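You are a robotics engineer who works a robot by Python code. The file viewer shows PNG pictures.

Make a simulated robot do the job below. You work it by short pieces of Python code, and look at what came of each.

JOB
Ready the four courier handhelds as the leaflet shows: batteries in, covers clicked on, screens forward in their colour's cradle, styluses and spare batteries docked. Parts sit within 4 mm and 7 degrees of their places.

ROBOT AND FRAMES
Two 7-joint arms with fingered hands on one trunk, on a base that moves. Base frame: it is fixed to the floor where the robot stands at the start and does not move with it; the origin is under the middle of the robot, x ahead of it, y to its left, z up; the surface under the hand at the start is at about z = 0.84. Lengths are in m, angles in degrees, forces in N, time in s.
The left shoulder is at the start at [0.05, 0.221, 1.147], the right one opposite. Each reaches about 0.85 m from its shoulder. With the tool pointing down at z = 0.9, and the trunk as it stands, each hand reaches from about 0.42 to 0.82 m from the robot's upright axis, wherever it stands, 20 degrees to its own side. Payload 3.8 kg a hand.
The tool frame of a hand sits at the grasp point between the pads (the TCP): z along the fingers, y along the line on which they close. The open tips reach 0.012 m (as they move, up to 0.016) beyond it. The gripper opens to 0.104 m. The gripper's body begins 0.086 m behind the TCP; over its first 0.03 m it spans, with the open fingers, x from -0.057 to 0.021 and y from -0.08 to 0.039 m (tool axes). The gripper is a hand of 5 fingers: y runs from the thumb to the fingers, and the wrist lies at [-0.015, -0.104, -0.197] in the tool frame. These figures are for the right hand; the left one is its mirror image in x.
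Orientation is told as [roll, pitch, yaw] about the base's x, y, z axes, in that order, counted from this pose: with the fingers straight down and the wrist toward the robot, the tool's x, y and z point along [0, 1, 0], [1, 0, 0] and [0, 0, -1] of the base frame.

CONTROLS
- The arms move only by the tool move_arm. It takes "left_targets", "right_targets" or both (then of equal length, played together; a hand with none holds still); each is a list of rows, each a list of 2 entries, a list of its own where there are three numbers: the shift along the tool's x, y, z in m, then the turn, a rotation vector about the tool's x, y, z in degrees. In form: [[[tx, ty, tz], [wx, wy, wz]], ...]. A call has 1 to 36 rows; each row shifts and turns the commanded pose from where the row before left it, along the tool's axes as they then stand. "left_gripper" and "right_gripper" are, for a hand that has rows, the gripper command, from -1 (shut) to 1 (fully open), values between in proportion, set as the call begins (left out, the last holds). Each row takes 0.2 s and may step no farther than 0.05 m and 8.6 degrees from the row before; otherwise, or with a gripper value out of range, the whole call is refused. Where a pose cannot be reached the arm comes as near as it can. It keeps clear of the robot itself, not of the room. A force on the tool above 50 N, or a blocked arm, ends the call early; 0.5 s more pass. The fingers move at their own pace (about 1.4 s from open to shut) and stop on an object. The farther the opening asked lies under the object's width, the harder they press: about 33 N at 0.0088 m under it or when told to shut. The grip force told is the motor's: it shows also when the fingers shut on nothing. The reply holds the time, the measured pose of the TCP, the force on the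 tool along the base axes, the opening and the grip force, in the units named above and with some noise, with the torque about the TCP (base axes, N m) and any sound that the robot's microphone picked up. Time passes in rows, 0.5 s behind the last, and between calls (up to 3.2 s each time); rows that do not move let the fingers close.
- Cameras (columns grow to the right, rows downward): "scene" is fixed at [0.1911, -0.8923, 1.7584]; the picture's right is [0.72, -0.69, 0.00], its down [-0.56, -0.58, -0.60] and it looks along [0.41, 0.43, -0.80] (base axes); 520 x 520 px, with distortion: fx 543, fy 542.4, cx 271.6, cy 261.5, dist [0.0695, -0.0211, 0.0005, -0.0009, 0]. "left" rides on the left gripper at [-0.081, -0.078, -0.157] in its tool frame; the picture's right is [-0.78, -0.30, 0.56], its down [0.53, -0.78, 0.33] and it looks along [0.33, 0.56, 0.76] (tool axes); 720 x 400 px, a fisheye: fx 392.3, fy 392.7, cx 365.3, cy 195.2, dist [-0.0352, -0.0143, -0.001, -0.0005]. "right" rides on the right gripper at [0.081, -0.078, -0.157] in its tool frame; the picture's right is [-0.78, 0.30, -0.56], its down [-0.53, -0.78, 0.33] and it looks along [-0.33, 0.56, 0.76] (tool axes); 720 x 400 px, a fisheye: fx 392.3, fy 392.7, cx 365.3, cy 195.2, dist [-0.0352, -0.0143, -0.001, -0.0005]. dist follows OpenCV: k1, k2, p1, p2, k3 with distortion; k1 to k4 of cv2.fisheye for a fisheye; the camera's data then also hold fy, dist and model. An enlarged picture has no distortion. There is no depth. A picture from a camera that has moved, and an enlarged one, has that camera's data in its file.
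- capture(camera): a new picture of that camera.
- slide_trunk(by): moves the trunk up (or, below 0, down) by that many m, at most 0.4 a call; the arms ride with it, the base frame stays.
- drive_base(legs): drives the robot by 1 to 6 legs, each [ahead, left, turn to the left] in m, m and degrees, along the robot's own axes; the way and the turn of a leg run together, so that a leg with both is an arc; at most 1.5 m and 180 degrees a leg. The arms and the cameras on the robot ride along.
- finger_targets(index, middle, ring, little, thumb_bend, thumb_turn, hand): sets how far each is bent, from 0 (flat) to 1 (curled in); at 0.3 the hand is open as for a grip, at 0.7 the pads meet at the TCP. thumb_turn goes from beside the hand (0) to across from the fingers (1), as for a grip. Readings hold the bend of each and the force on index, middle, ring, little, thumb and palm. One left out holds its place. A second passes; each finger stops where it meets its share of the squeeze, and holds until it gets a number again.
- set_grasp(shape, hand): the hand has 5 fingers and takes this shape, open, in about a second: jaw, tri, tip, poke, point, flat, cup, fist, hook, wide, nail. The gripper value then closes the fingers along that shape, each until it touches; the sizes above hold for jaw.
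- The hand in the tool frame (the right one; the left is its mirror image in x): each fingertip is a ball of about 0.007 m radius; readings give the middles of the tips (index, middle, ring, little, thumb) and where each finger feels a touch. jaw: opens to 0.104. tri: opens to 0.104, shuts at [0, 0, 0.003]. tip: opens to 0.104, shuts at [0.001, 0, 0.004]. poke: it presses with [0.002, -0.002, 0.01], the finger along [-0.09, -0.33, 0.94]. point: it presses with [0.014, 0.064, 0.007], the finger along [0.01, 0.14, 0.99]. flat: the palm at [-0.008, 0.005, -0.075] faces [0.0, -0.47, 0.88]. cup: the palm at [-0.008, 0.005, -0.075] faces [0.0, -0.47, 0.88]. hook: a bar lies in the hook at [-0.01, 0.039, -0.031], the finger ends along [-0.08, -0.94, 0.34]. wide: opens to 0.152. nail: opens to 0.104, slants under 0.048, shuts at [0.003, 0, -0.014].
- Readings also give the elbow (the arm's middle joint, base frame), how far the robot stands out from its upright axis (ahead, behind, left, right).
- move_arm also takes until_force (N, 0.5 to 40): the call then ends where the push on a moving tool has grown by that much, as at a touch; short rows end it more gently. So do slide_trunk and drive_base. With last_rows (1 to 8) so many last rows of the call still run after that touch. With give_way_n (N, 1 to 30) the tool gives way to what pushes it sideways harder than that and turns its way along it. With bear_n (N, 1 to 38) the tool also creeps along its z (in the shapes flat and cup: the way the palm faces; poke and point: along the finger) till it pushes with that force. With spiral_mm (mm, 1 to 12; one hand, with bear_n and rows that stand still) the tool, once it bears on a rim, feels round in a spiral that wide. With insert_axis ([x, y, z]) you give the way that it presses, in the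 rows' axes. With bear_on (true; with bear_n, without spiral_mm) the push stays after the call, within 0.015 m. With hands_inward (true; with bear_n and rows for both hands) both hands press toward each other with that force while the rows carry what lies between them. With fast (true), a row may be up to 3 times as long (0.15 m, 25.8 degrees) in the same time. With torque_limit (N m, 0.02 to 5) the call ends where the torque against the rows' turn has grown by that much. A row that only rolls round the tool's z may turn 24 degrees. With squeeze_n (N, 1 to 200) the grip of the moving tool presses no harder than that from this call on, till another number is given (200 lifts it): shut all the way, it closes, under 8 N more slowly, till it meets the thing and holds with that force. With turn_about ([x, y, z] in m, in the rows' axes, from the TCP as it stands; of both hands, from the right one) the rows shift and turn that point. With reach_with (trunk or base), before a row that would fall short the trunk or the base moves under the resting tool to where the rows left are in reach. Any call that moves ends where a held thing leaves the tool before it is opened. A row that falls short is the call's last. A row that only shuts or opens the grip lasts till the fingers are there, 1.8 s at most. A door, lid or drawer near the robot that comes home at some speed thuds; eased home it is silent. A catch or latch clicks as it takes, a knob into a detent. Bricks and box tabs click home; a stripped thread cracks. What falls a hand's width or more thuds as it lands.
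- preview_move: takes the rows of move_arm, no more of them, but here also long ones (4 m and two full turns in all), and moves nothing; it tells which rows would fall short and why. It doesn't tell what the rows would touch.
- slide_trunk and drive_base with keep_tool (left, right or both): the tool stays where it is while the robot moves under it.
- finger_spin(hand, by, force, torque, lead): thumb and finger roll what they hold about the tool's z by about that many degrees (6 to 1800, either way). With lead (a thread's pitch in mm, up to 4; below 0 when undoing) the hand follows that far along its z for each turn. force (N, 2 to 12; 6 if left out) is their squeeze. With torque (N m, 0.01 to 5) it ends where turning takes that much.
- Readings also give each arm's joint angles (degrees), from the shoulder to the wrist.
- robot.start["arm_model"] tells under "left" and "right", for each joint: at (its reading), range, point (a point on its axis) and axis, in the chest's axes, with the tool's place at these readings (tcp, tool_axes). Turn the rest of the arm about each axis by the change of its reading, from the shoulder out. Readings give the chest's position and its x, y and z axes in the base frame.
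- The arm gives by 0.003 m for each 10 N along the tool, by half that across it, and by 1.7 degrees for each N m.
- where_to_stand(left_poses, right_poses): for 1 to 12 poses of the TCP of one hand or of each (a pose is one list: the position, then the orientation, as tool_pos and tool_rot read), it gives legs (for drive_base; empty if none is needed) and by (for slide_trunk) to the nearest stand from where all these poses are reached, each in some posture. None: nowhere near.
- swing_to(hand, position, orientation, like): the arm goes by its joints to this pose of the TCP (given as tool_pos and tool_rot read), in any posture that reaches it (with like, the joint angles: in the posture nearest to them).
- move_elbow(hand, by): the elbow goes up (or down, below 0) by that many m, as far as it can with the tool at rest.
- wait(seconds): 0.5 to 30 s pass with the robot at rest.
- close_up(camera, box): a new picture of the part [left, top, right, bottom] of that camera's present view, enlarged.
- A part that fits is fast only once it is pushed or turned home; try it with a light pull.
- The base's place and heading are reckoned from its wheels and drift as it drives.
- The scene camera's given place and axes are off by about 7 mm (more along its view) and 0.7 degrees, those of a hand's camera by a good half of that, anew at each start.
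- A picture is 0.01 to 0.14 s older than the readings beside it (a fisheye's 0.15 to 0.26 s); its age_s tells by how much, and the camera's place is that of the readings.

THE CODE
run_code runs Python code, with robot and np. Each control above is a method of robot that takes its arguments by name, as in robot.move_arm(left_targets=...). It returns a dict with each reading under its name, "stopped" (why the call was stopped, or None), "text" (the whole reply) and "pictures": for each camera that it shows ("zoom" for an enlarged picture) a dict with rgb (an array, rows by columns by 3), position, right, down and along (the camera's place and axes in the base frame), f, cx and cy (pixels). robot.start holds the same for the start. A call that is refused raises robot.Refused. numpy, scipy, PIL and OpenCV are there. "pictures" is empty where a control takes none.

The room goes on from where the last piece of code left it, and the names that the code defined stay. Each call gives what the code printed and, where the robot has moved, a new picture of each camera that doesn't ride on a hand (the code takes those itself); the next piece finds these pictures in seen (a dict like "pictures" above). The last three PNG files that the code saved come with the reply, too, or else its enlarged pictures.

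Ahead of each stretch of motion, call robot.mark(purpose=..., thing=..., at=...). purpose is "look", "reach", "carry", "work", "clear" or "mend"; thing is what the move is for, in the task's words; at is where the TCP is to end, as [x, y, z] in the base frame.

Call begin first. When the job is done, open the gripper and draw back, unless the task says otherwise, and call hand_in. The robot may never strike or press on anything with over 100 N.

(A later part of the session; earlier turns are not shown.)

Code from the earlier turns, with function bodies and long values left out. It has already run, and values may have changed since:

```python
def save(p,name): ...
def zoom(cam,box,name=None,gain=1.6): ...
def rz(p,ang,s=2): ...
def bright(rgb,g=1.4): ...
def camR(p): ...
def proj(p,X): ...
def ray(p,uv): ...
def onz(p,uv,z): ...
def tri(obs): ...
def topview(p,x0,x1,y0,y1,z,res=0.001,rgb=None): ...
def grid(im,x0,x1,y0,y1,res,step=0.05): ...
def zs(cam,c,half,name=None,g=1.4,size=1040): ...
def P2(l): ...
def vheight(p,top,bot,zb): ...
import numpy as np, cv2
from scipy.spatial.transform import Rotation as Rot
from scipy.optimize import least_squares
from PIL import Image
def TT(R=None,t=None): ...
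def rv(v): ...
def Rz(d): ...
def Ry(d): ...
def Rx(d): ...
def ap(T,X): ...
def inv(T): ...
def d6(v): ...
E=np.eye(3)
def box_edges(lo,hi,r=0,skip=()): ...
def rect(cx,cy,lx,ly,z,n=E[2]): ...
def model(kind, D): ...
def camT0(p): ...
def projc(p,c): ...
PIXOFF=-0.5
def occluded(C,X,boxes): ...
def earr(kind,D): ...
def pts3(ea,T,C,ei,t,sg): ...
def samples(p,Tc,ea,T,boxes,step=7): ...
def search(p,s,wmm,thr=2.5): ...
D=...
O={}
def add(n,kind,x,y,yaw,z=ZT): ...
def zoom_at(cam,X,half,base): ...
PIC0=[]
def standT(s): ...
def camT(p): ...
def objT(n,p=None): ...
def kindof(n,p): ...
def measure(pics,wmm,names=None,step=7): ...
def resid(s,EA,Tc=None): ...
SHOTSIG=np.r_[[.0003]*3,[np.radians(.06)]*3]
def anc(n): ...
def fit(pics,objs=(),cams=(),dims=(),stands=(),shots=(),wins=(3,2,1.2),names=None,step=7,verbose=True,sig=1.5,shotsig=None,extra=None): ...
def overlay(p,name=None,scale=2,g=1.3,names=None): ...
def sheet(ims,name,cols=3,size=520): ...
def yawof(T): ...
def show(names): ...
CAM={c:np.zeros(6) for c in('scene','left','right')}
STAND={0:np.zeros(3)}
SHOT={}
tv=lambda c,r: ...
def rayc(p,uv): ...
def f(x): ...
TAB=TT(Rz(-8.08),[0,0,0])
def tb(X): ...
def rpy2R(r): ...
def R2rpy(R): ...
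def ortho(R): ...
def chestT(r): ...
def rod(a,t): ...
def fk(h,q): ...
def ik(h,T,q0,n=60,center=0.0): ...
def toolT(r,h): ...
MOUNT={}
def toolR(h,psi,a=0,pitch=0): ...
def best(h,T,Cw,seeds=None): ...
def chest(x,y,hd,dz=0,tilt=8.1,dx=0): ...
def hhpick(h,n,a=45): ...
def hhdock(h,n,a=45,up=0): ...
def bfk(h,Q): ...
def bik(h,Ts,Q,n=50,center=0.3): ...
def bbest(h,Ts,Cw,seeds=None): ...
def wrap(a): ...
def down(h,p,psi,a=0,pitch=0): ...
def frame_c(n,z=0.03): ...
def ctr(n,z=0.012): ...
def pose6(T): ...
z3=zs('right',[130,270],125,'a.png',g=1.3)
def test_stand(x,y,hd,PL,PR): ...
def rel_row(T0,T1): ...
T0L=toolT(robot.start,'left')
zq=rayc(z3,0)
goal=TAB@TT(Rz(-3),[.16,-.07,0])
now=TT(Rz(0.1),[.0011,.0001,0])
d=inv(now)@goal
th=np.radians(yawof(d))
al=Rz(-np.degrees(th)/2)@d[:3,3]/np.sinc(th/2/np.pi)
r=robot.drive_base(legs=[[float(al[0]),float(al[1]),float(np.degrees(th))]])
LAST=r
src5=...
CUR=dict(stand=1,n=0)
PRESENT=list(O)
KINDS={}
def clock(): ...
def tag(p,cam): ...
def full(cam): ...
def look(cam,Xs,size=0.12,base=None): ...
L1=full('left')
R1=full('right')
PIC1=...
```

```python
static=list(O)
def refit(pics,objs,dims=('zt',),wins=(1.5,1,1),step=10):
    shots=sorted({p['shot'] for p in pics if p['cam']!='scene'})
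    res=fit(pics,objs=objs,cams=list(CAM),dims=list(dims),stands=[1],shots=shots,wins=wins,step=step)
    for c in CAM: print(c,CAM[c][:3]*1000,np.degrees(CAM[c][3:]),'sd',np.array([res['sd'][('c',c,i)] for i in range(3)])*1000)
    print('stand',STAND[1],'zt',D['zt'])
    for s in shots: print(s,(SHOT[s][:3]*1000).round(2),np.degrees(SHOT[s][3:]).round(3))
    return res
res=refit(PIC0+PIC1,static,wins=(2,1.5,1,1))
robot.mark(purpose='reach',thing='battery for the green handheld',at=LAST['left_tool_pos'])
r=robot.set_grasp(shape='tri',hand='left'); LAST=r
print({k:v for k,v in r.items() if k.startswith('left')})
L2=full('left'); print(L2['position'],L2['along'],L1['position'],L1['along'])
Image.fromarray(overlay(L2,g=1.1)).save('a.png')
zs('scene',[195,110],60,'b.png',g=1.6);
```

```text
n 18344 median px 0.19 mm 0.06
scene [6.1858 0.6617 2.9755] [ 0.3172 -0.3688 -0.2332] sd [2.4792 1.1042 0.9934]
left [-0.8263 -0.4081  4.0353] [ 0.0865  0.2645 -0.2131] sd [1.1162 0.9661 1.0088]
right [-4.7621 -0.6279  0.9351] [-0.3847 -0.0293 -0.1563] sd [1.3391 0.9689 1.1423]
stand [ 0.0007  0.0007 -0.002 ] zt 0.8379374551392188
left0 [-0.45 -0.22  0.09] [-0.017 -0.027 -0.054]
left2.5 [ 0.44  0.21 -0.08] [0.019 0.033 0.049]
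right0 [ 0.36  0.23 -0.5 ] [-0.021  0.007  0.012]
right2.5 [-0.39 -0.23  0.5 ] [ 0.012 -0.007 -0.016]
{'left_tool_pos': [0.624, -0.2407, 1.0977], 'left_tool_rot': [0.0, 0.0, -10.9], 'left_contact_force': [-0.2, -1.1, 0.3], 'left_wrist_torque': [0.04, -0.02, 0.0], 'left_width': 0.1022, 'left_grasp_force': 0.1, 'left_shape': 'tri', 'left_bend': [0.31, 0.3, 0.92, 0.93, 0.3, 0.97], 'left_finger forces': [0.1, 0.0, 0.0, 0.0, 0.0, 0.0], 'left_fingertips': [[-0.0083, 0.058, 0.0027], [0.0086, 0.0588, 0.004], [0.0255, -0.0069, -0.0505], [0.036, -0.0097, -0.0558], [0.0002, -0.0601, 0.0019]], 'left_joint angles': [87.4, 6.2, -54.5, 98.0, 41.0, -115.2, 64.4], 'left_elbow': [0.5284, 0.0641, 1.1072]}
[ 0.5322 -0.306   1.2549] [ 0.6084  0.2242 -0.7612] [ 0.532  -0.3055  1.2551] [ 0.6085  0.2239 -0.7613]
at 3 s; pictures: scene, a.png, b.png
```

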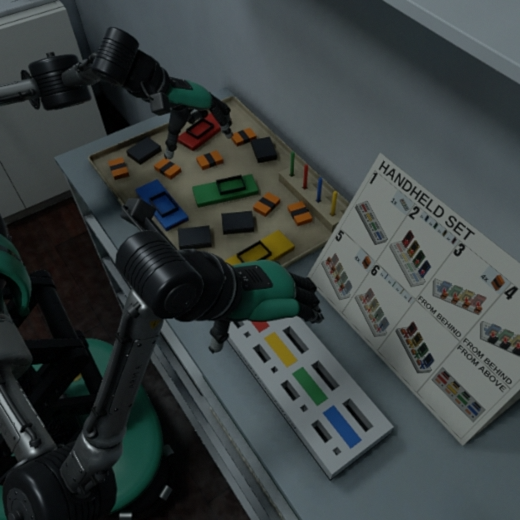

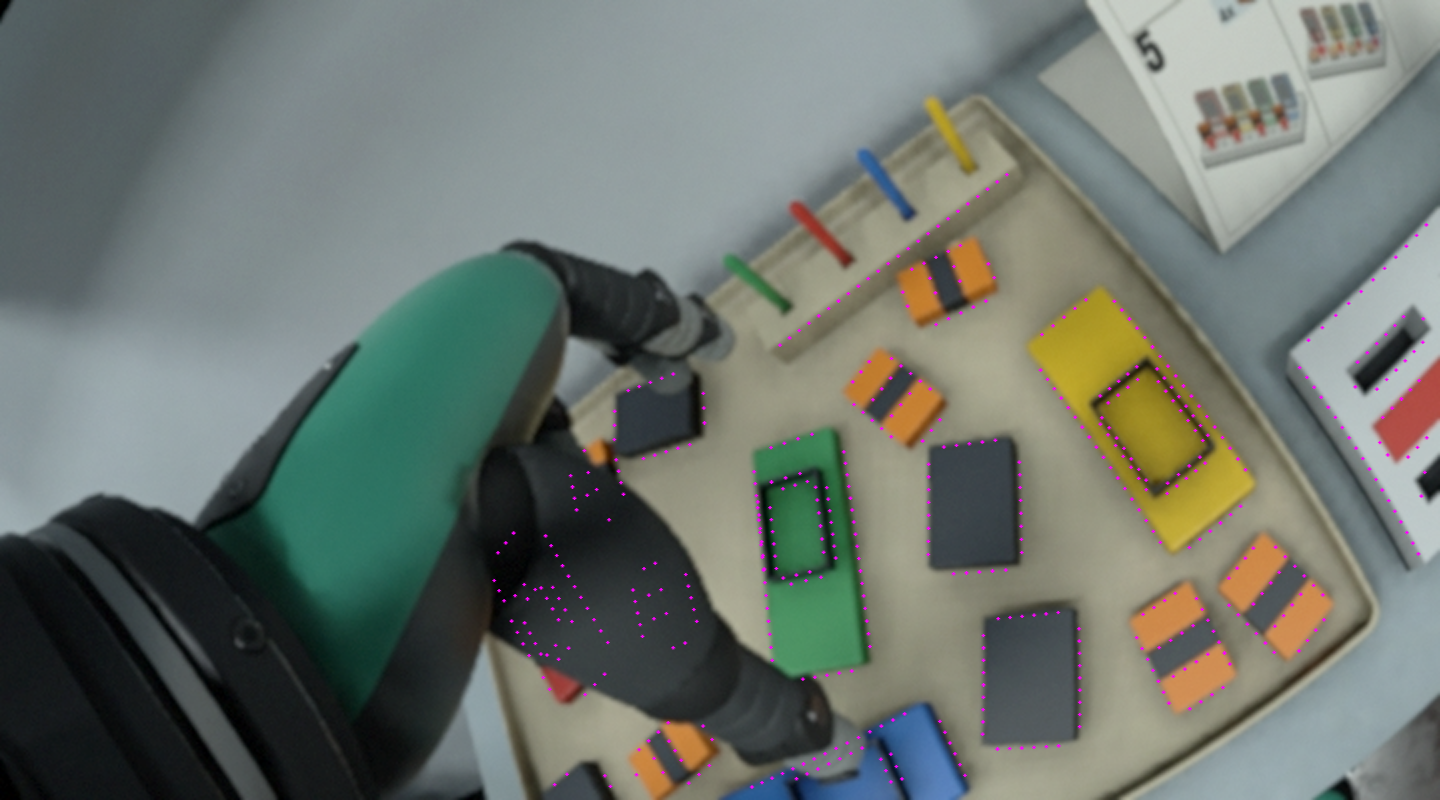

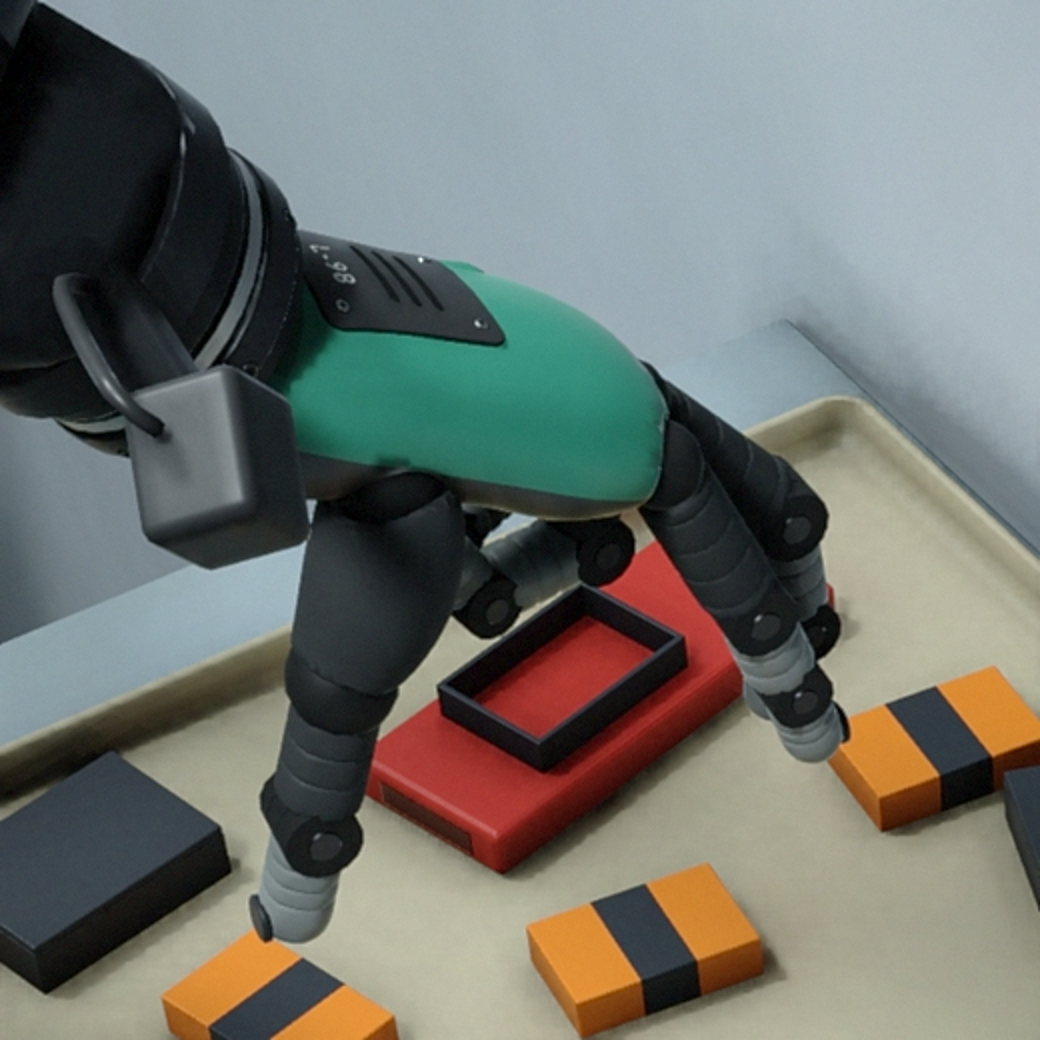

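```python
src6=r'''
from scipy.spatial.transform import Slerp
def lerpT(A,B,s):
    return TT(A[:3,:3]@rv(s*Rot.from_matrix(A[:3,:3].T@B[:3,:3]).as_rotvec()),A[:3,3]*(1-s)+B[:3,3]*s)
def dist(A,B): return np.linalg.norm(A[:3,3]-B[:3,3]),np.degrees(Rot.from_matrix(A[:3,:3].T@B[:3,:3]).magnitude())
def path(W,blend=0.04,v=0.04,w=8.0,v0=0.3,acc=0.33,dec=0.25):
    n=len(W); bl=list(blend) if hasattr(blend,'__len__') else [blend]*(n-2)
    L=[max(dist(W[i],W[i+1])[0],dist(W[i],W[i+1])[1]*v/w*0.5,1e-9) for i in range(n-1)]
    P=[W[0]]; cur=W[0]
    for i in range(1,n):
        if i<n-1:
            a=lerpT(W[i],W[i-1],min(bl[i-1]/L[i-1],0.5 if i>1 else 0.8)); b=lerpT(W[i],W[i+1],min(bl[i-1]/L[i],0.5 if i<n-2 else 0.8))
            P+=[lerpT(cur,a,s) for s in np.linspace(0,1,25)[1:]]
            P+=[lerpT(lerpT(a,W[i],s),lerpT(W[i],b,s),s) for s in np.linspace(0,1,25)[1:]]; cur=b
        else: P+=[lerpT(cur,W[i],s) for s in np.linspace(0,1,25)[1:]]
    c=np.r_[0,np.cumsum([max(d/v,a/w)+1e-12 for d,a in(dist(P[i],P[i+1]) for i in range(len(P)-1))])]
    N=1
    while True:
        k=np.arange(N); sp=np.minimum(1,np.minimum(v0+acc*k,0.2+dec*(N-1-k)))
        if sp.sum()>=c[-1]: break
        N+=1
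    out=[]
    for s in np.cumsum(sp)/sp.sum()*c[-1]:
        j=min(len(P)-2,max(0,np.searchsorted(c,s)-1)); out.append(lerpT(P[j],P[j+1],min(1,(s-c[j])/(c[j+1]-c[j]))))
    return out
def rows_of(T0,Ts):
    out=[]
    for T in Ts: out.append(rel_row(T0,T)); T0=T
    return out
VIS={}
def read(h): return standT(CUR['stand'])@toolT(LAST,h)
def pose(h):
    if h in VIS and VIS[h][0]==clock(): return VIS[h][1]
    return read(h)
def gv(w): return float(np.clip(2*w/0.104-1,-1,1))
def mark(purpose,thing,T): robot.mark(purpose=purpose,thing=thing,at=[round(float(v),4) for v in (inv(standT(CUR['stand']))@T)[:3,3]])
def brief(r,hs):
    s='t=%.1f stopped=%s'%(r['clock'],r['stopped'])
    for h in hs:
        s+='\n %s pos %s rot %s F %s tq %s w %.4f grip %.1f ff %s q %s'%(h,r[h+'_tool_pos'],r[h+'_tool_rot'],r[h+'_contact_force'],r[h+'_wrist_torque'],r[h+'_width'],r[h+'_grasp_force'],r[h+'_finger forces'],np.round(r[h+'_joint angles']).astype(int).tolist())
    known=('clock','left_','right_','trunk travel','robot x','stands out','chest ')
    for l in r['text'].split('\n'):
        if not l.startswith(known) or 'mean' in l.split(':')[0] or 'touch' in l.split(':')[0]: s+='\n # '+l
    print(s)
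def send(rows,grip=None,check=True,**kw):
    global LAST
    a={}
    n=max(len(v) for v in rows.values())
    for h,v in rows.items(): a[h+'_targets']=list(v)+[[[0,0,0],[0,0,0]]]*(n-len(v))
    if check:
        pv=robot.preview_move(**a)
        if 'every row is in reach' not in pv['text']: raise RuntimeError(pv['text'])
    for h,w in (grip or {}).items(): a[h+'_gripper']=gv(w)
    r=robot.move_arm(**a,**kw); LAST=r; brief(r,list(rows)); return r
def plan(h,W,**kw):
    T0=pose(h); return rows_of(T0,path([T0]+list(W),**kw))
def go(h,W,width=None,pk={},**kw):
    return send({h:plan(h,W,**pk)},None if width is None else {h:width},**kw)
def up(T,dz,dx=0,dy=0): return TT(None,[dx,dy,dz])@T
def still(n=1): return [[[0,0,0],[0,0,0]]]*n
def tips(h): return np.array(LAST[h+'_fingertips'])
PAIRS={'left':[],'right':[]}
def locate(h,pics,names=None,wins=(4,2.5,1.5,1)):
    sh=pics[0]['shot']; PAIRS[h].append(inv(toolT(LAST,h))@camT0(pics[0]))
    res=fit(pics,shots=[sh],wins=wins,names=names,shotsig=SHOTSIG*5)
    T=camT(pics[0])@inv(d6(CAM[h]))@inv(MOUNT[h]); VIS[h]=(clock(),T)
    print('shot',(SHOT[sh][:3]*1000).round(2),np.degrees(SHOT[sh][3:]).round(3),'vis-read',((T[:3,3]-read(h)[:3,3])*1000).round(2)); return T
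def err(T,G):
    return ((T[:3,3]-G[:3,3])*1000).round(2),np.degrees(Rot.from_matrix(T[:3,:3]@G[:3,:3].T).as_rotvec()).round(2)
'''
open('/workdir/mot.py','w').write(src6); exec(src6)
for h,s in(('left',-1),('right',1)): MOUNT[h][:3,3]=[s*.0815,-.078,-.157]
def grasp_on(h,n,turn=0,a=0,off=(0,0,0)):
    T=objT(n); return down(h,ap(T,off),yawof(T)+turn,a)
G=grasp_on('left','b2',0,off=(0,0,.018))
mark('reach','battery for the green handheld',G)
r=go('left',[up(G,.11),up(G,.04)],width=0.072,pk=dict(blend=.06))
print(tips('left'))
P=look('left',['b2','b1','c1','green','b3','red','b5'],0.11); PIC2=list(P)
T=locate('left',P); print(err(T,up(G,.04)))
sheet([overlay(p,g=1.1) for p in P[:6]],'a.png')
```

```text
t=6.1 stopped=None
 left pos [0.7646, -0.0675, 0.8955] rot [0.0, 0.3, -15.0] F [0.8, 0.3, -0.1] tq [0.01, 0.02, -0.02] w 0.0711 grip 0.2 ff [0.0, 0.0, 0.1, 0.1, 0.0, 0.0] q [69, 41, -62, 98, 43, -74, 46]
 # left joints allow a turn about the tool's z of: [120.0, -130.0]
[[-0.0094  0.0428  0.0034]
 [ 0.0087  0.0427  0.004 ]
 [ 0.0249 -0.0073 -0.056 ]
 [ 0.0363 -0.0079 -0.0613]
 [ 0.0001 -0.0439  0.0034]]
n 1826 median px 0.33 mm 0.08
shot [ 0.23 -0.2  -1.13] [-0.001 -0.131  0.082] vis-read [-0.36  0.86  2.86]
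(array([-1.68,  1.05,  2.43]), array([0.08, 0.13, 0.37]))
at 6 s; pictures: scene, a.png
```

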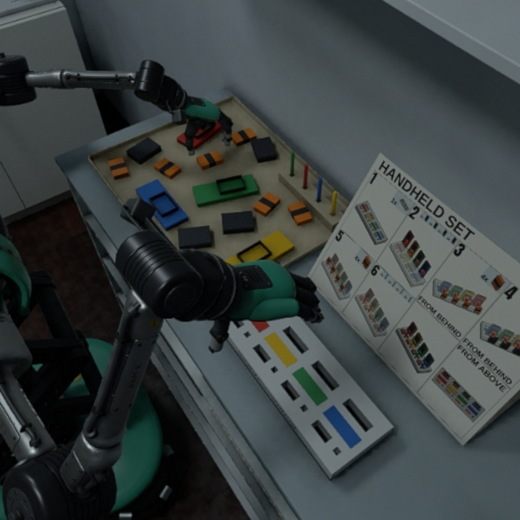

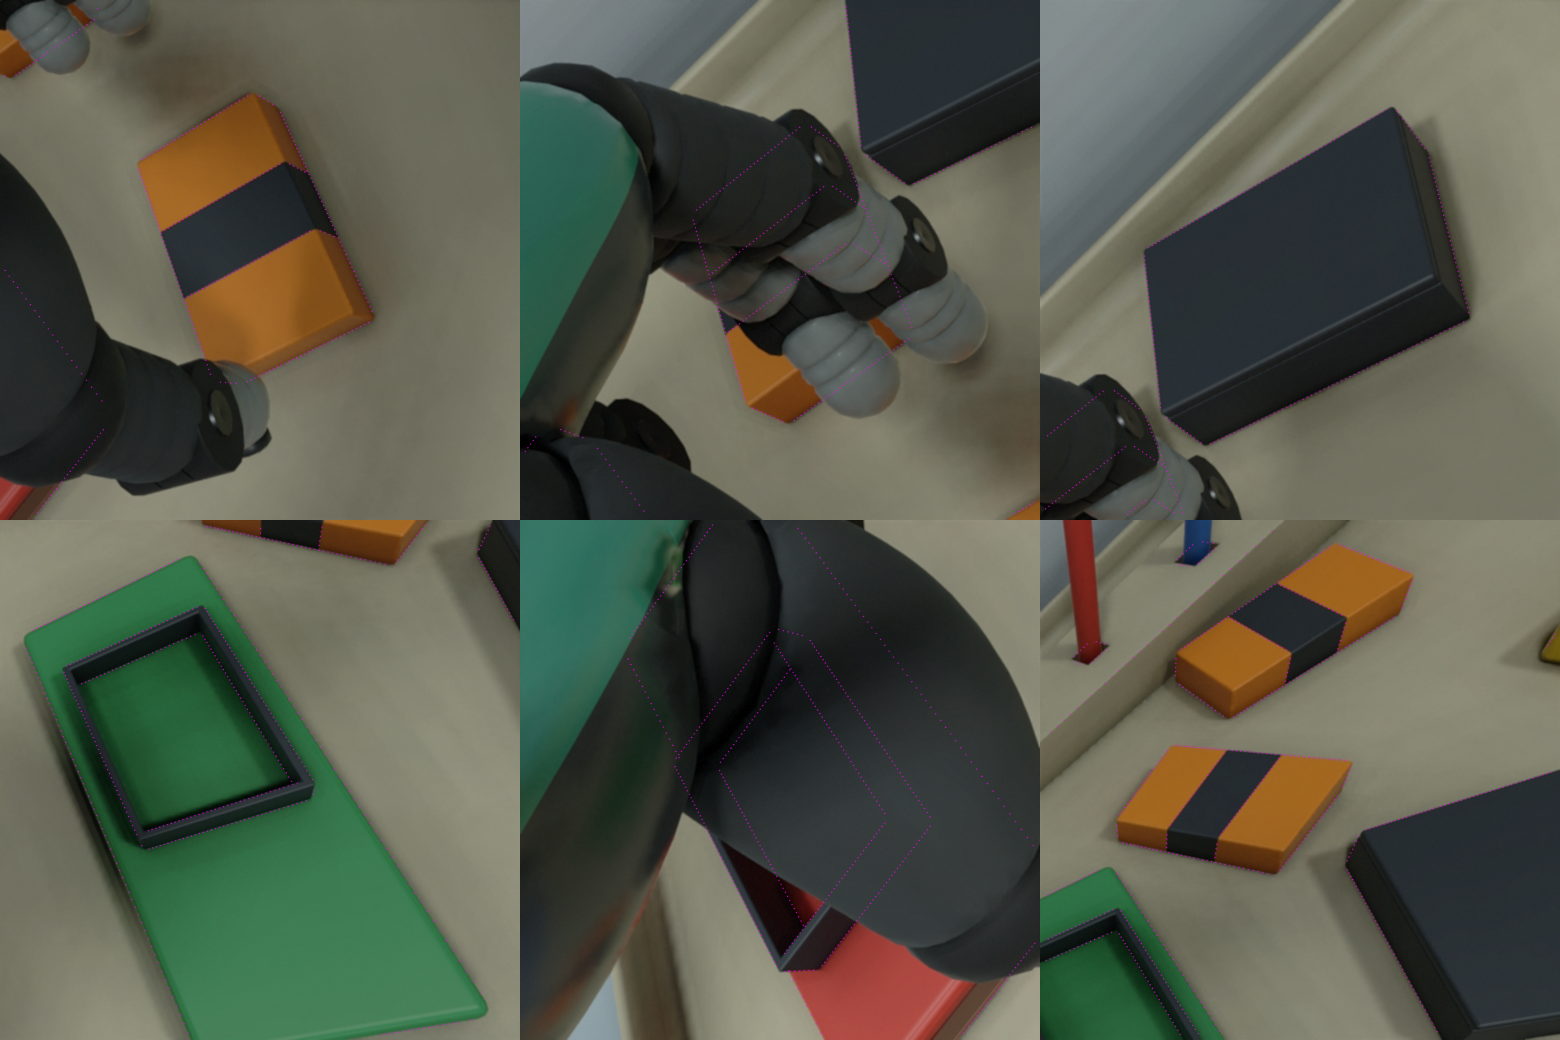

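```python
src7=r'''
def handspheres(h,tp):
    s=1 if h=='right' else -1; out=[]
    def chain(pts,rs):
        for i in range(len(pts)-1):
            for u in np.linspace(0,1,7): out.append((np.array(pts[i])*(1-u)+np.array(pts[i+1])*u,rs[i]*(1-u)+rs[i+1]*u))
    t=tp[4]; base=np.array([s*.002,-.036,-.088]); chain([t,t+[0,-.006,-.022],(t+base)/2+[0,-.009,0],base],[.008,.0115,.0185,.021])
    for i,bx in enumerate((.011,-.011,-.03,-.046)):
        t=tp[i]; base=np.array([s*bx,.027,-.078])
        if t[2]>-.03:
            k=np.array([(t[0]+base[0])/2,max(t[1]+.012,.036),-.036]); chain([t,t*.55+k*.45,k,base],[.008,.0095,.0115,.012])
        else: chain([t,[base[0],.008,-.037],[base[0],.026,-.04],base],[.009,.011,.011,.012])
    for x in(.004,-.02,-.04): chain([[s*x,.022,-.084],[s*x,-.03,-.125]],[.02,.024])
    return out
def drawmask(p,sph,Tt):
    hh,ww=p['rgb'].shape[:2]; m=np.zeros((hh,ww),np.uint8); Ci=inv(camT(p))@Tt
    for X,r in sph:
        c=ap(Ci,X); d=np.linalg.norm(c); u=np.cross(c,[0,1,.01]); u/=np.linalg.norm(u); v=np.cross(c/d,u); an=np.linspace(0,2*np.pi,16,endpoint=False)
        Q=c+(r+.001)*(np.outer(np.cos(an),u)+np.outer(np.sin(an),v))
        if Q[:,2].min()<.01: continue
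        cv2.fillConvexPoly(m,np.clip(projc(p,Q),-5000,5000).astype(np.int32),1)
    return m>0
def toolp(p,h):
    if p['cam']==h: return camT(p)@inv(d6(CAM[h]))@inv(MOUNT[h])
    return standT(p['stand'])@p['tool'][h]
def addmask(p):
    p['mask']=drawmask(p,handspheres('left',p['tips']['left']),toolp(p,'left'))|drawmask(p,handspheres('right',p['tips']['right']),toolp(p,'right')); return p
def tag(p,cam):
    p.update(cam=cam,stand=CUR['stand'],shot='%s%.1f'%(cam,clock()),objs=list(PRESENT),kinds=dict(KINDS),tool={h:toolT(LAST,h) for h in('left','right')},tips={h:tips(h) for h in('left','right')}); return addmask(p)
def tipview(p,g=1.1):
    im=overlay(p,g=g); cs,_=cv2.findContours(cv2.resize(p['mask'].astype(np.uint8),None,fx=2,fy=2),cv2.RETR_LIST,cv2.CHAIN_APPROX_NONE); cv2.drawContours(im,cs,-1,(255,255,0),1)
    for h in('left','right'):
        Ci=inv(camT(p))@toolp(p,h)
        for X in p['tips'][h]:
            c=ap(Ci,X); d=np.linalg.norm(c); u=np.cross(c,[0,1,.01]); u/=np.linalg.norm(u); v=np.cross(c/d,u); an=np.linspace(0,2*np.pi,40,endpoint=False)
            Q=c+.007*(np.outer(np.cos(an),u)+np.outer(np.sin(an),v))
            if Q[:,2].min()>.01:
                for q in projc(p,Q):
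                    if np.abs(q).max()<3000: cv2.circle(im,tuple(int(x) for x in (q+.5)*2),1,(0,255,255),-1)
    return im
'''
open('/workdir/mask.py','w').write(src7); exec(src7)
for p in PIC2: tag(p,'left')
res=refit(PIC0+PIC1+PIC2,static)
print(PAIRS['left'][-1][:3,3])
f=full('left'); Image.fromarray(tipview(f)).save('a.png')
Tt=toolp(f,'left'); q=look('left',[ap(Tt,tips('left')[0]),ap(Tt,tips('left')[4])],0.06,f)+look('scene',[Tt[:3,3]],.15)
sheet([tipview(p,1.3) for p in q],'b.png')
print(err(Tt,read('left')))
```

```text
n 19444 median px 0.19 mm 0.07
scene [5.6814 1.2365 2.0624] [ 0.3272 -0.3266 -0.1533] sd [1.8565 1.0595 0.9676]
left [-0.9309 -1.124   3.2544] [ 0.1227  0.2683 -0.1148] sd [1.0515 0.9387 0.9847]
right [-4.3172 -0.4321  0.4422] [-0.4325 -0.012  -0.0854] sd [1.1741 0.9622 1.0517]
stand [ 0.0005  0.0004 -0.002 ] zt 0.8384404382081312
left0 [-0.43 -0.16  0.23] [-0.025 -0.    -0.068]
left2.5 [0.46 0.3  0.24] [0.011 0.053 0.035]
left6.1 [-0.04 -0.15 -0.46] [ 0.017 -0.046  0.031]
right0 [ 0.42  0.28 -0.53] [-0.023  0.008  0.014]
right2.5 [-0.44 -0.29  0.53] [ 0.013 -0.008 -0.016]
[-0.0801 -0.0785 -0.1588]
(array([0.05, 0.94, 2.32]), array([-0.09, -0.12, -0.06]))
at 6 s; pictures: a.png, b.png
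```

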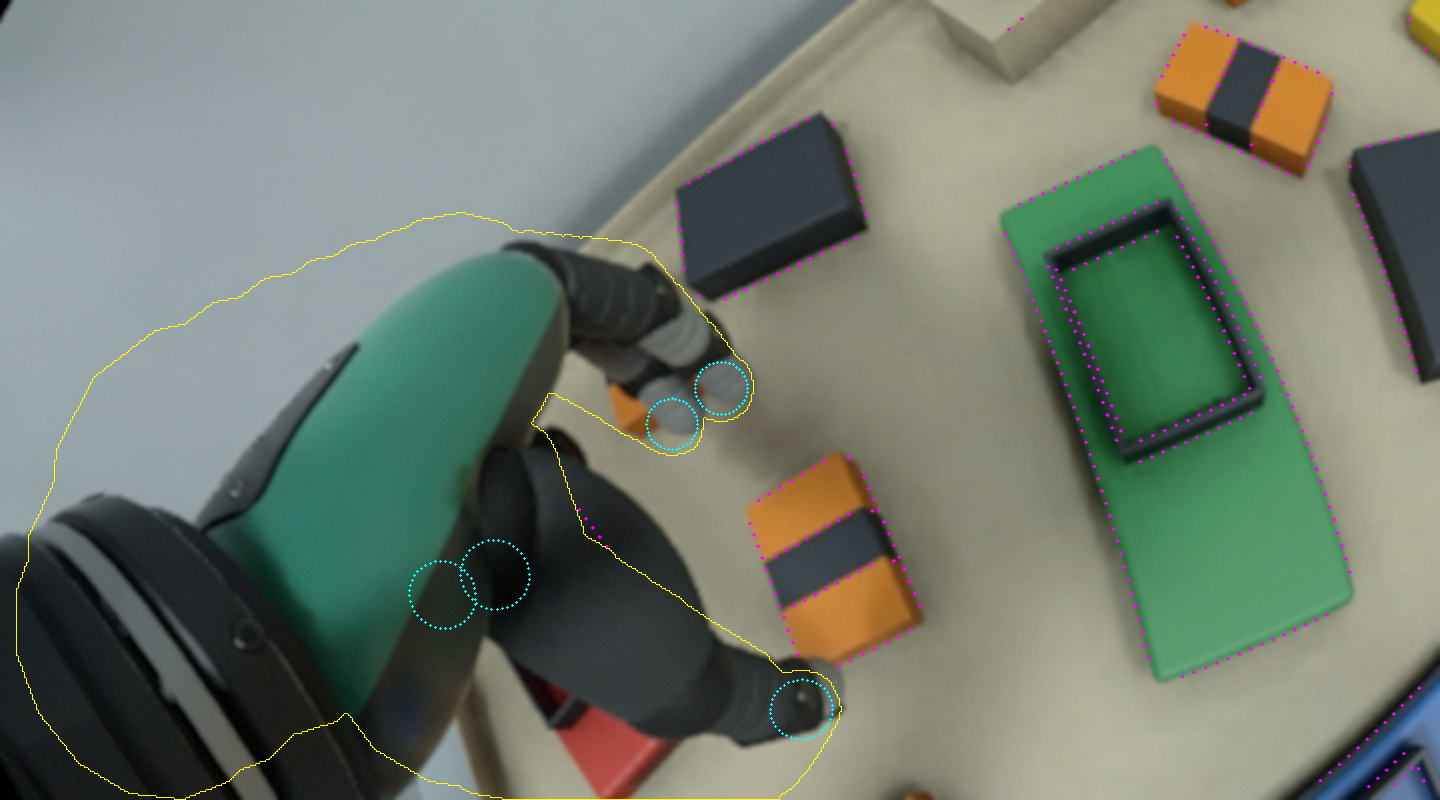

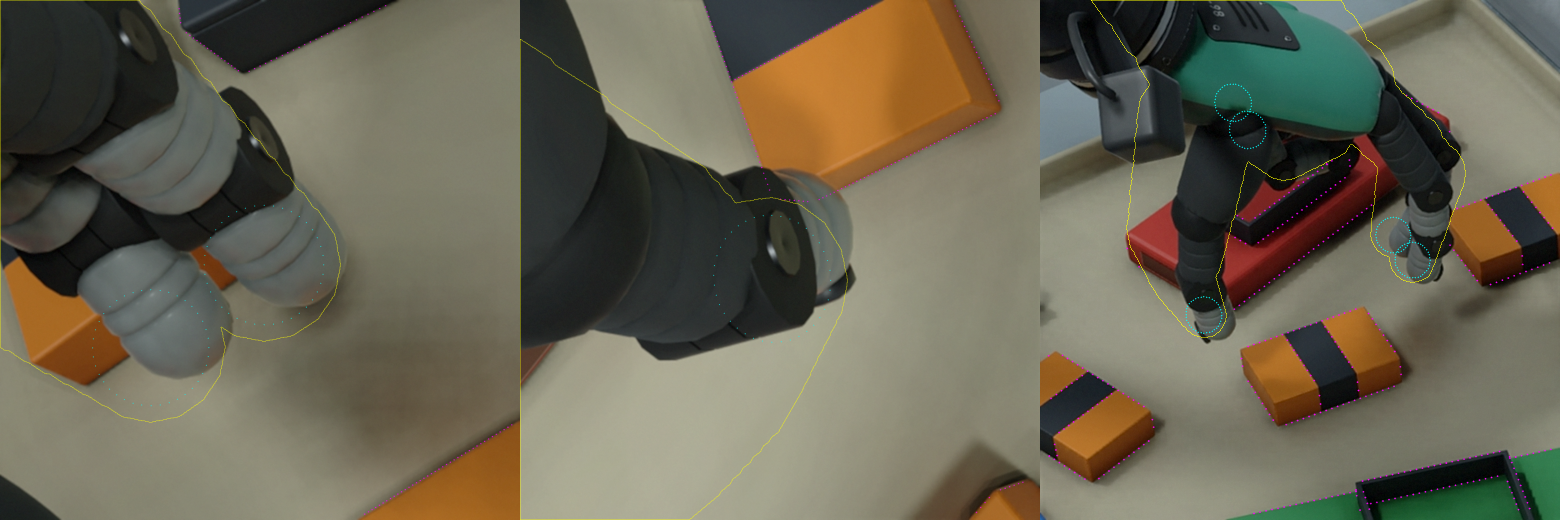

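```python
src8=r'''
EXTRA={}
_model=model
def model(kind,D):
    if kind in EXTRA: return [(p,q,E[0],E[0],D['tr'],2) for p,q in EXTRA[kind]],[]
    return _model(kind,D)
def tippic(p,h,which=(0,1,4),span=75):
    q=dict(p); q.pop('mask',None); Tt=toolp(p,h); C=ap(inv(Tt),camT(p)[:3,3]); seg=[]
    for i in which:
        X=p['tips'][h][i]; v=X-C; d=np.linalg.norm(v); v/=d; dz=np.array([0,.25 if i==4 else -.3,1.]); u=dz-v*(dz@v); u/=np.linalg.norm(u); w=np.cross(v,u); eps=6*d/p['f']
        for a in np.radians(np.linspace(-span,span,15 if p['cam']!='scene' else 9)):
            n=np.cos(a)*u+np.sin(a)*w; t=np.cross(v,n); seg.append((X-t*eps,X+t*eps))
    k='tips%d'%len(EXTRA); EXTRA[k]=seg; O[k]=dict(kind=k,parent=h,T=np.eye(4)); q['objs']=[k]; q['kinds']={}; return q
'''
open('/workdir/tipm.py','w').write(src8); exec(src8); D['tr']=0.0068
PT=[tippic(q[0],'left',(0,1)),tippic(q[1],'left',(4,),50),tippic(q[2],'left',(0,4))]
# first guess for the mount from the tip circles picked by eye
obs=[(q[0],0,np.array([275,243])*720/520),(q[0],1,np.array([172,318])*720/520),(q[1],4,np.array([262,238])*720/520)]
c0=CAM['left'].copy()
def f(x):
    Ci=inv(MOUNT['left']@d6(np.r_[x,c0[3:]])); return np.r_[np.concatenate([(projc(p,ap(Ci,[tips('left')[i]]))[0]-uv)/4 for p,i,uv in obs]),(x-c0[:3])/.003]
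s=least_squares(f,c0[:3]); print(s.x*1000,f(s.x))
sv=CAM['left'].copy(); CAM['left'][:3]=s.x
r_=fit(PT[:2],cams=['left'],dims=['tr'],wins=(1.5,1,1),sig=.5); print(CAM['left'],D['tr'])
ims=[overlay(p) for p in PT]; new=CAM['left'].copy(); CAM['left']=sv
sheet(ims,'b.png')
```

```text
[-2.6988  1.8619 -1.0793] [ 1.3037 -1.1011 -1.5541  1.2389  0.1427  0.0125 -0.5893  0.9953 -1.4446]
n 42 median px 1.21 mm 0.11
[-0.002  -0.0005 -0.0069 -0.0044 -0.0035 -0.0141] 0.006768923858970269
at 6 s; pictures: b.png
```

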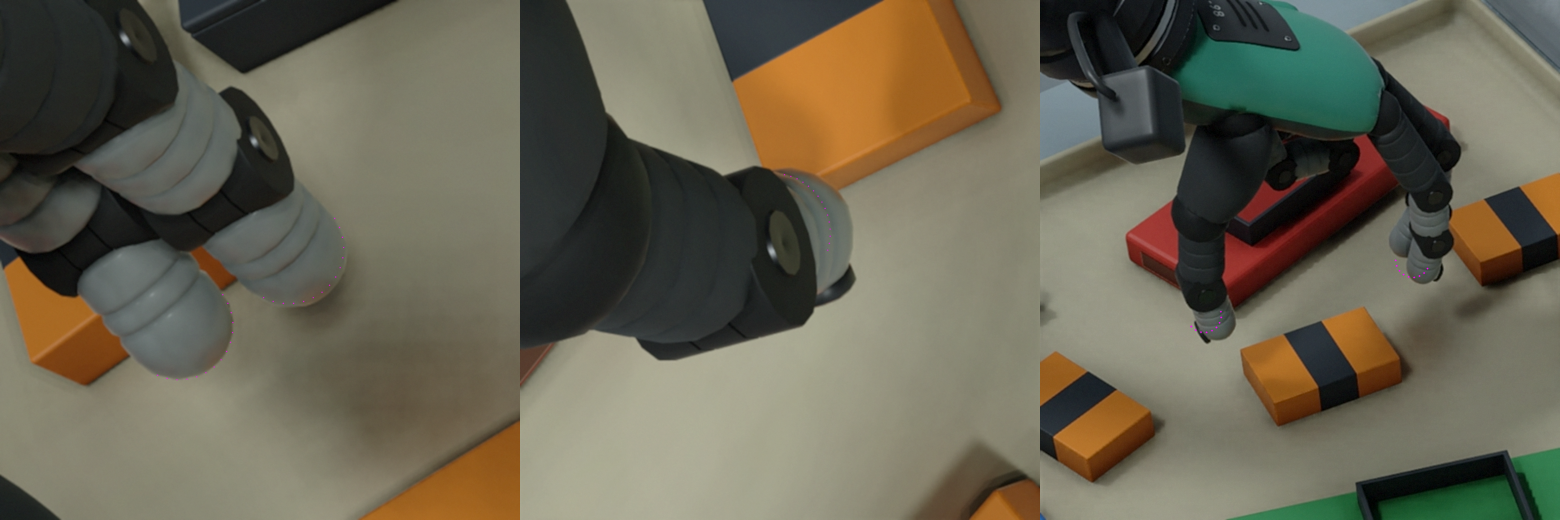

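```python
s2=open('/workdir/fitlib2.py').read()
s2=s2.replace("M=measure(pics,wmm,names,step)\n","M=measure(pics,wmm,names,step)+list(extra or [])\n")
s2=s2.replace("        pv=np.zeros(len(par))","        for a,s in enumerate(M):\n            if 'sigmm' in s: sl=slice(idx[a],idx[a+1]); sc[sl]=3*s['sigmm']*ppm[sl]; unit[sl]=s['sigmm']*ppm[sl]/2\n        pv=np.zeros(len(par))")
open('/workdir/fitlib2.py','w').write(s2); exec(s2)
def tipcircle(p,h,i,c=None,span=70,R=None,win=(2,1,.6)):
    Tt=toolp(p,h); Ci=inv(camT(p))@Tt; X=p['tips'][h][i]; cc=ap(Ci,[X]); d=np.linalg.norm(cc); u0=projc(p,cc)[0]
    v=cc[0]/d; dz=Ci[:3,:3]@np.array([0,.25 if i==4 else -.3,1.]); u=dz-v*(dz@v); u/=np.linalg.norm(u); w=np.cross(v,u)
    an=np.radians(np.linspace(-span,span,21)); Nn=np.outer(np.cos(an),u)+np.outer(np.sin(an),w); R=R or (.0076 if i==4 else .0068)
    off=projc(p,cc+R*Nn)-u0; tg=np.gradient(off,axis=0); tg/=np.linalg.norm(tg,axis=1)[:,None]; c=u0.copy() if c is None else np.array(c,float)
    for wm in win:
        s=search(p,dict(uv=c+off,tg=tg,dep=np.full(len(an),d),off0=off),wm,1.0)
        sol=least_squares(lambda x:((x+s['off0']-s['m'])*s['n']).sum(1),c,loss='cauchy',f_scale=max(.4,wm*p['f']/d*1e-3*.2)); c=sol.x
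    k='pt%d'%len(EXTRA); EXTRA[k]=[(X-E[0]*1e-5,X+E[0]*1e-5)]; O[k]=dict(kind=k,parent=h,T=np.eye(4))
    print(p['cam'],i,'shift mm',((c-u0)/p['f']*d*1000).round(2),'res mm %.2f'%(np.median(np.abs(sol.fun))/p['f']*d*1000))
    return dict(pic=p,obj=k,ei=np.array([0,0]),t=np.array([.5,.5]),sg=np.zeros(2),m=np.array([c,c]),n=np.eye(2),w=np.ones(2),dep=np.full(2,d),sigmm=.5 if p['cam']==h else .8,pts=c+off)
TO=[tipcircle(q[0],'left',0,np.array([281,240])*720/520),tipcircle(q[0],'left',1,np.array([172,316])*720/520),tipcircle(q[1],'left',4,np.array([262,238])*720/520,span=45,win=(1,.6)),
    tipcircle(q[2],'left',4,[175,322],win=(1.2,1)),tipcircle(q[2],'left',0,[383,264],win=(1.2,1))]
def refit(pics,objs,dims=('zt',),wins=(1.5,1,1),step=10,quiet=False):
    shots=sorted({p['shot'] for p in pics if p['cam']!='scene'})
    res=fit(pics,objs=objs,cams=list(CAM),dims=list(dims),stands=[1],shots=shots,wins=wins,step=step,extra=TO,shotsig=np.r_[[.0006]*3,[np.radians(.06)]*3])
    for c in CAM: print(c,CAM[c][:3]*1000,np.degrees(CAM[c][3:]),'sd',np.array([res['sd'][('c',c,i)] for i in range(3)])*1000)
    print('stand',STAND[1],'zt',D['zt'])
    if not quiet:
        for s in shots: print(s,(SHOT[s][:3]*1000).round(2),np.degrees(SHOT[s][3:]).round(3))
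    print('tip res mm',[((resid(s,{s['obj']:earr(s['obj'],D)}))/s['pic']['f']*s['dep']*1000).round(1).tolist() for s in TO])
    return res
res=refit(PIC0+PIC1+PIC2,static)
ims=[]
for p in q:
    im=tipview(p,1.4)
    for s in TO:
        if s['pic'] is p:
            for u in s['pts']: cv2.circle(im,tuple(int(x) for x in (u+.5)*2),2,(255,0,0),-1)
    ims.append(im)
sheet(ims,'b.png'); print(err(toolp(q[0],'left'),read('left')))
```

```text
left 0 shift mm [ 3.02 -1.78] res mm 0.05
left 1 shift mm [ 3.12 -2.98] res mm 0.07
left 4 shift mm [ 2.36 -5.49] res mm 0.09
scene 4 shift mm [5.13 2.33] res mm 0.06
scene 0 shift mm [4.42 2.71] res mm 0.05
n 19456 median px 0.19 mm 0.06
scene [ 2.9713 -0.4545 -1.3467] [ 0.3299 -0.3758 -0.2035] sd [1.7815 0.8649 0.8342]
left [-3.5371  1.3447 -1.1596] [ 0.0697  0.2292 -0.1657] sd [0.3161 0.4136 0.7724]
right [-4.1733 -0.2249 -4.5986] [-0.3915 -0.056  -0.1452] sd [1.0195 0.6713 0.8755]
stand [ 0.0003  0.0001 -0.0024] zt 0.8422321159104239
left0 [-0.5  -0.34  0.44] [-0.019  0.031 -0.061]
left2.5 [0.75 0.25 0.48] [0.024 0.033 0.025]
left6.1 [ 0.21 -0.06 -0.56] [ 0.001 -0.04   0.03 ]
right0 [ 0.45  0.34 -0.66] [-0.029  0.006  0.02 ]
right2.5 [-0.54 -0.34  0.61] [ 0.02  -0.007 -0.023]
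tip res mm [[-0.3, -0.8], [-0.1, 0.2], [-0.0, 0.6], [-0.2, 0.5], [0.3, 0.2]]
(array([-0.24,  0.85,  2.21]), array([-0.08, -0.1 , -0.05]))
at 6 s; pictures: b.png
```

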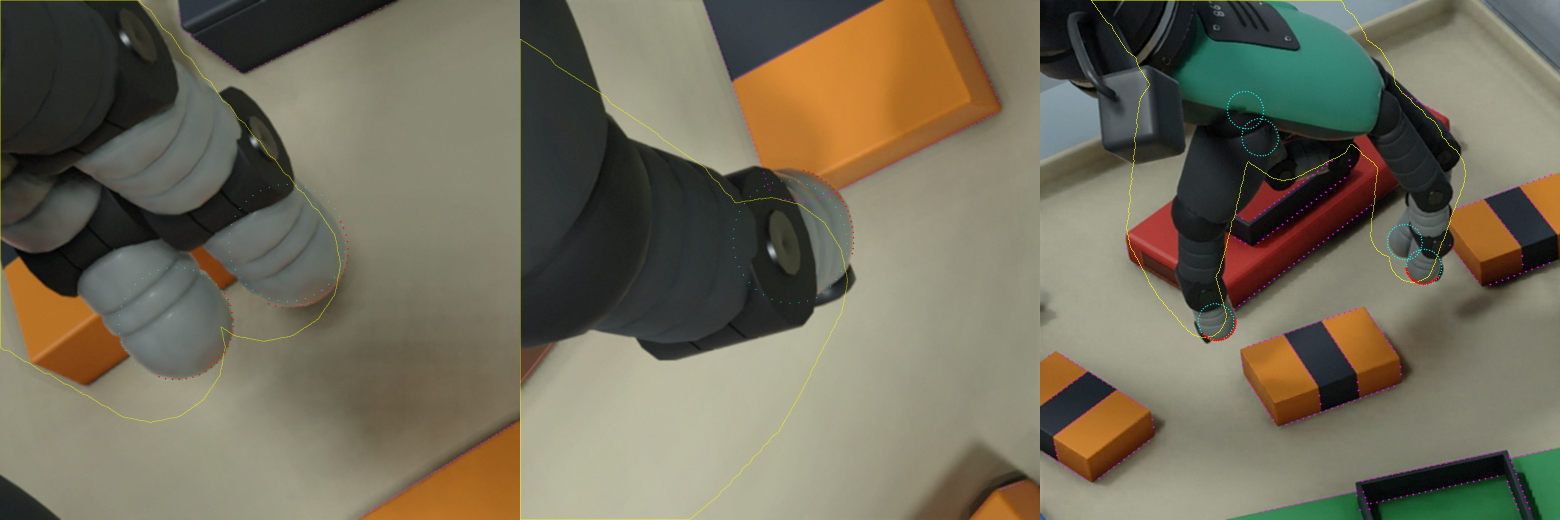

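```python
def tag(p,cam):
    p.update(cam=cam,stand=CUR['stand'],shot='%s%.1f'%(cam,clock()),objs=list(PRESENT),kinds=dict(KINDS),tool={h:inv(standT(CUR['stand']))@pose(h) for h in('left','right')},tips={h:tips(h) for h in('left','right')}); return addmask(p)
VIS['left']=(clock(),toolp(q[0],'left'))
q[2]['tool']['left']=inv(standT(1))@pose('left')
res=refit(PIC0+PIC1+PIC2,static,quiet=True,wins=(1,1))
VIS['left']=(clock(),toolp(q[0],'left'))
G=grasp_on('left','b2',0,off=(0,0,.014))
mark('reach','battery for the green handheld',G)
r=go('left',[up(G,.015),G],pk=dict(v=.02,blend=.01),until_force=6)
P=look('left',['b2','green','c1'],0.11); T=locate('left',P); print(err(T,G))
```

```text
n 19457 median px 0.19 mm 0.06
scene [ 2.9793 -1.0536 -3.149 ] [ 0.3324 -0.3879 -0.2228] sd [1.7804 0.8653 0.8305]
left [-3.815   1.0585 -2.9008] [ 0.0596  0.2267 -0.1856] sd [0.3186 0.4102 0.7663]
right [-3.0853 -0.2688 -6.1593] [-0.3775 -0.0622 -0.1619] sd [1.0192 0.6703 0.8726]
stand [ 0.0003 -0.0001 -0.0024] zt 0.8440793858096788
tip res mm [[-0.0, -0.5], [0.3, 0.3], [0.1, 0.2], [-0.4, -0.4], [0.1, -0.7]]
t=8.2 stopped=None
 left pos [0.7623, -0.067, 0.8554] rot [-0.2, -0.2, -15.7] F [-0.3, -0.3, 0.1] tq [0.02, -0.04, 0.04] w 0.0710 grip 0.1 ff [0.0, 0.6, 0.0, 0.0, 0.1, 0.1] q [65, 41, -63, 97, 40, -70, 47]
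 # left_touch: [-, [0.0131, 0.0438, 0.0124], -, -, -]
 # left joints allow a turn about the tool's z of: [110.0, -120.0]
n 891 median px 0.34 mm 0.07
shot [-0.65  0.11 -0.84] [-0.107 -0.13  -0.039] vis-read [0.17 1.54 3.44]
(array([ 0.08, -0.03,  0.77]), array([-0.29, -0.17, -0.11]))
at 8 s; pictures: scene, 162_zoom.png, 163_zoom.png, 164_zoom.png
```

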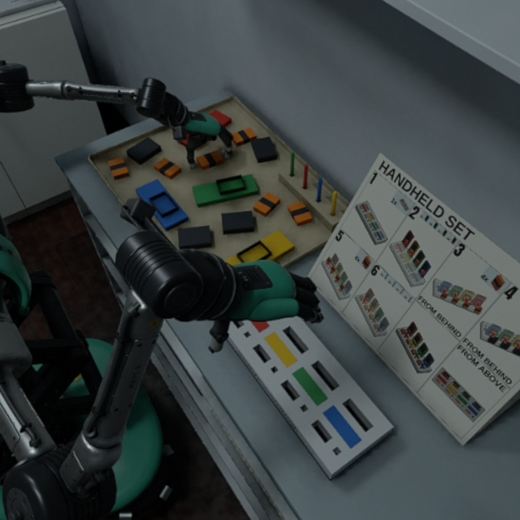

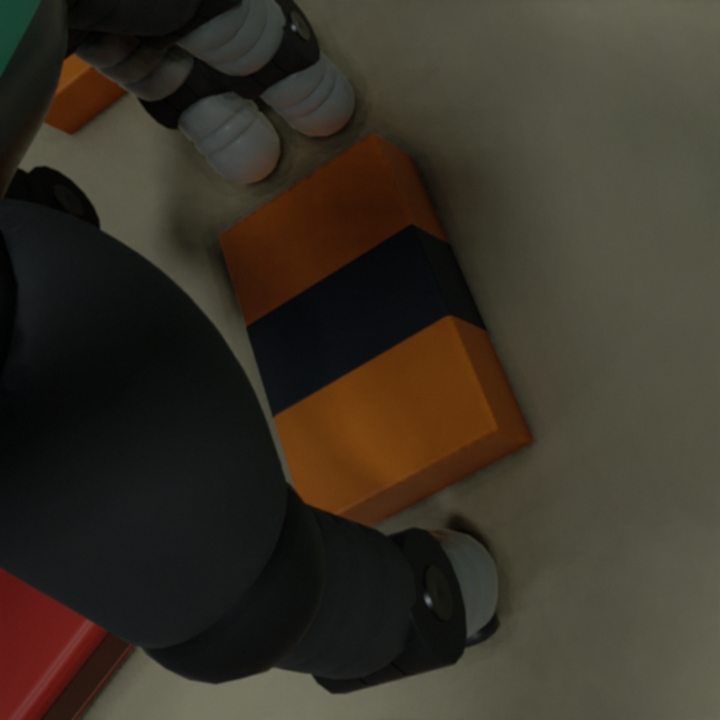

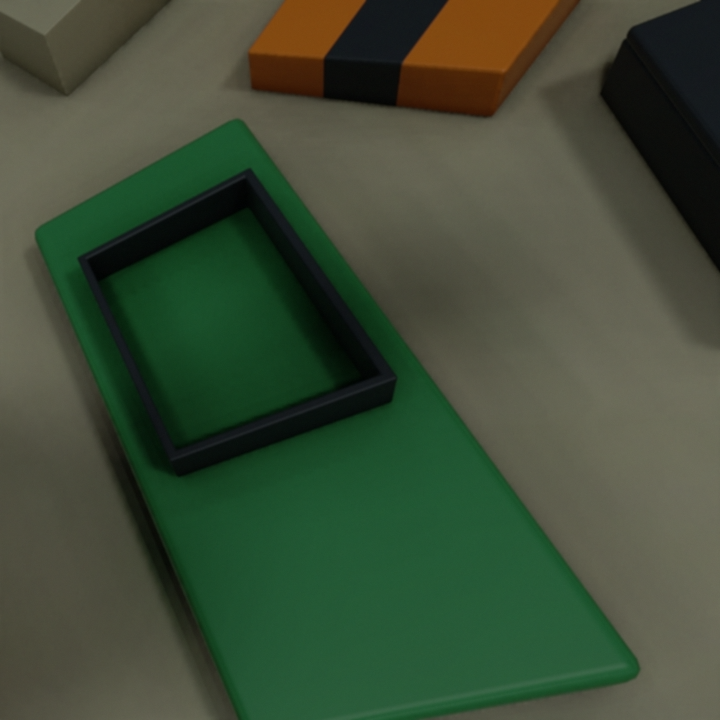

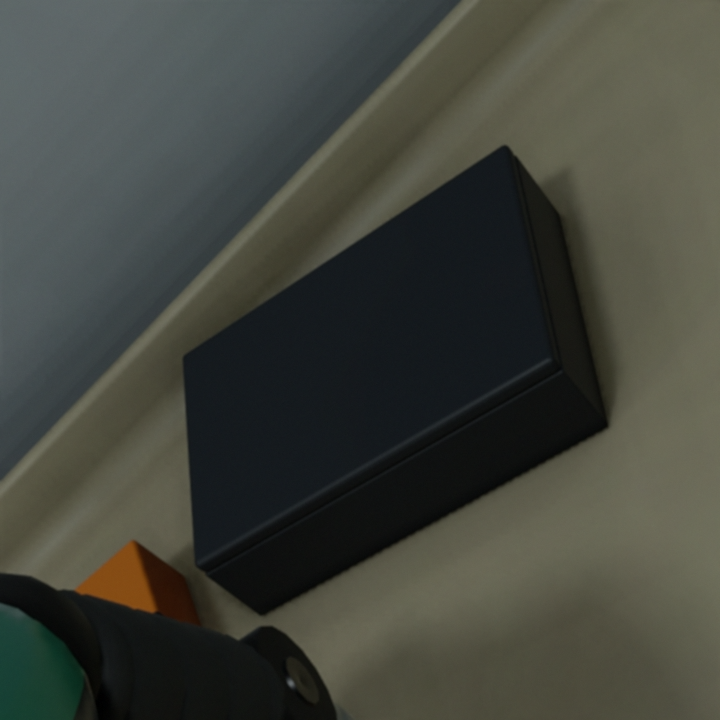

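```python
print(LAST['left_fingertips'],LAST['left_touch'])
Tt=pose('left'); f=full('left')
q2=look('left',[ap(Tt,tips('left')[0]),ap(Tt,tips('left')[4])],0.06,f)+look('scene',[Tt[:3,3]],.15)
t2=[tipcircle(q2[0],'left',0),tipcircle(q2[0],'left',1),tipcircle(q2[1],'left',4,span=45,win=(1,.6)),tipcircle(q2[2],'left',4,win=(1.5,1)),tipcircle(q2[2],'left',0,win=(1.5,1))]
def rc(p):
    qq=rayc(p,0); qq['cx']+=PIXOFF; qq['cy']+=PIXOFF; return qq
for a,b,i in((0,4,0),(2,3,4)):
    X,e=tri([(rc(t2[a]['pic']),t2[a]['m'][0]),(rc(t2[b]['pic']),t2[b]['m'][0])]); print(i,X,e,'above tray',X[2]-D['zt'],'model',ap(Tt,tips('left')[i]))
print(PAIRS['left'][-1][:3,3])
ims=[]
for p in q2:
    im=cv2.resize(bright(p['rgb'],1.6),None,fx=2,fy=2,interpolation=cv2.INTER_CUBIC)
    for s in t2:
        if s['pic'] is p:
            for u in s['pts']: cv2.circle(im,tuple(int(x) for x in (u+.5)*2),1,(255,0,0),-1)
    ims.append(im)
Image.fromarray(ims[2]).save('a.png'); sheet(ims[:2],'b.png',2,700)
```

```text
[[-0.0094, 0.0428, 0.0034], [0.0087, 0.0427, 0.004], [0.0249, -0.0073, -0.056], [0.0363, -0.0079, -0.0613], [0.0001, -0.0439, 0.0034]] [None, [0.0131, 0.0438, 0.0124], None, None, None]
left 0 shift mm [0.05 0.69] res mm 0.03
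left 1 shift mm [-0.14 -0.24] res mm 0.04
left 4 shift mm [ 0.31 -0.69] res mm 0.06
scene 4 shift mm [-0.36  0.56] res mm 0.20
scene 0 shift mm [0.31 0.64] res mm 0.23
0 [ 0.8022 -0.0873  0.8537] [7.282784959106989e-06, 7.2827849592026155e-06] above tray 0.009666625295160491 model [ 0.8013 -0.0881  0.8557]
4 [ 0.7202 -0.0559  0.8551] [0.0005023250076426909, 0.0005023250076426768] above tray 0.011067486015710837 model [ 0.7204 -0.0555  0.8553]
[-0.0804 -0.0778 -0.1595]
at 8 s; pictures: a.png, b.png
```

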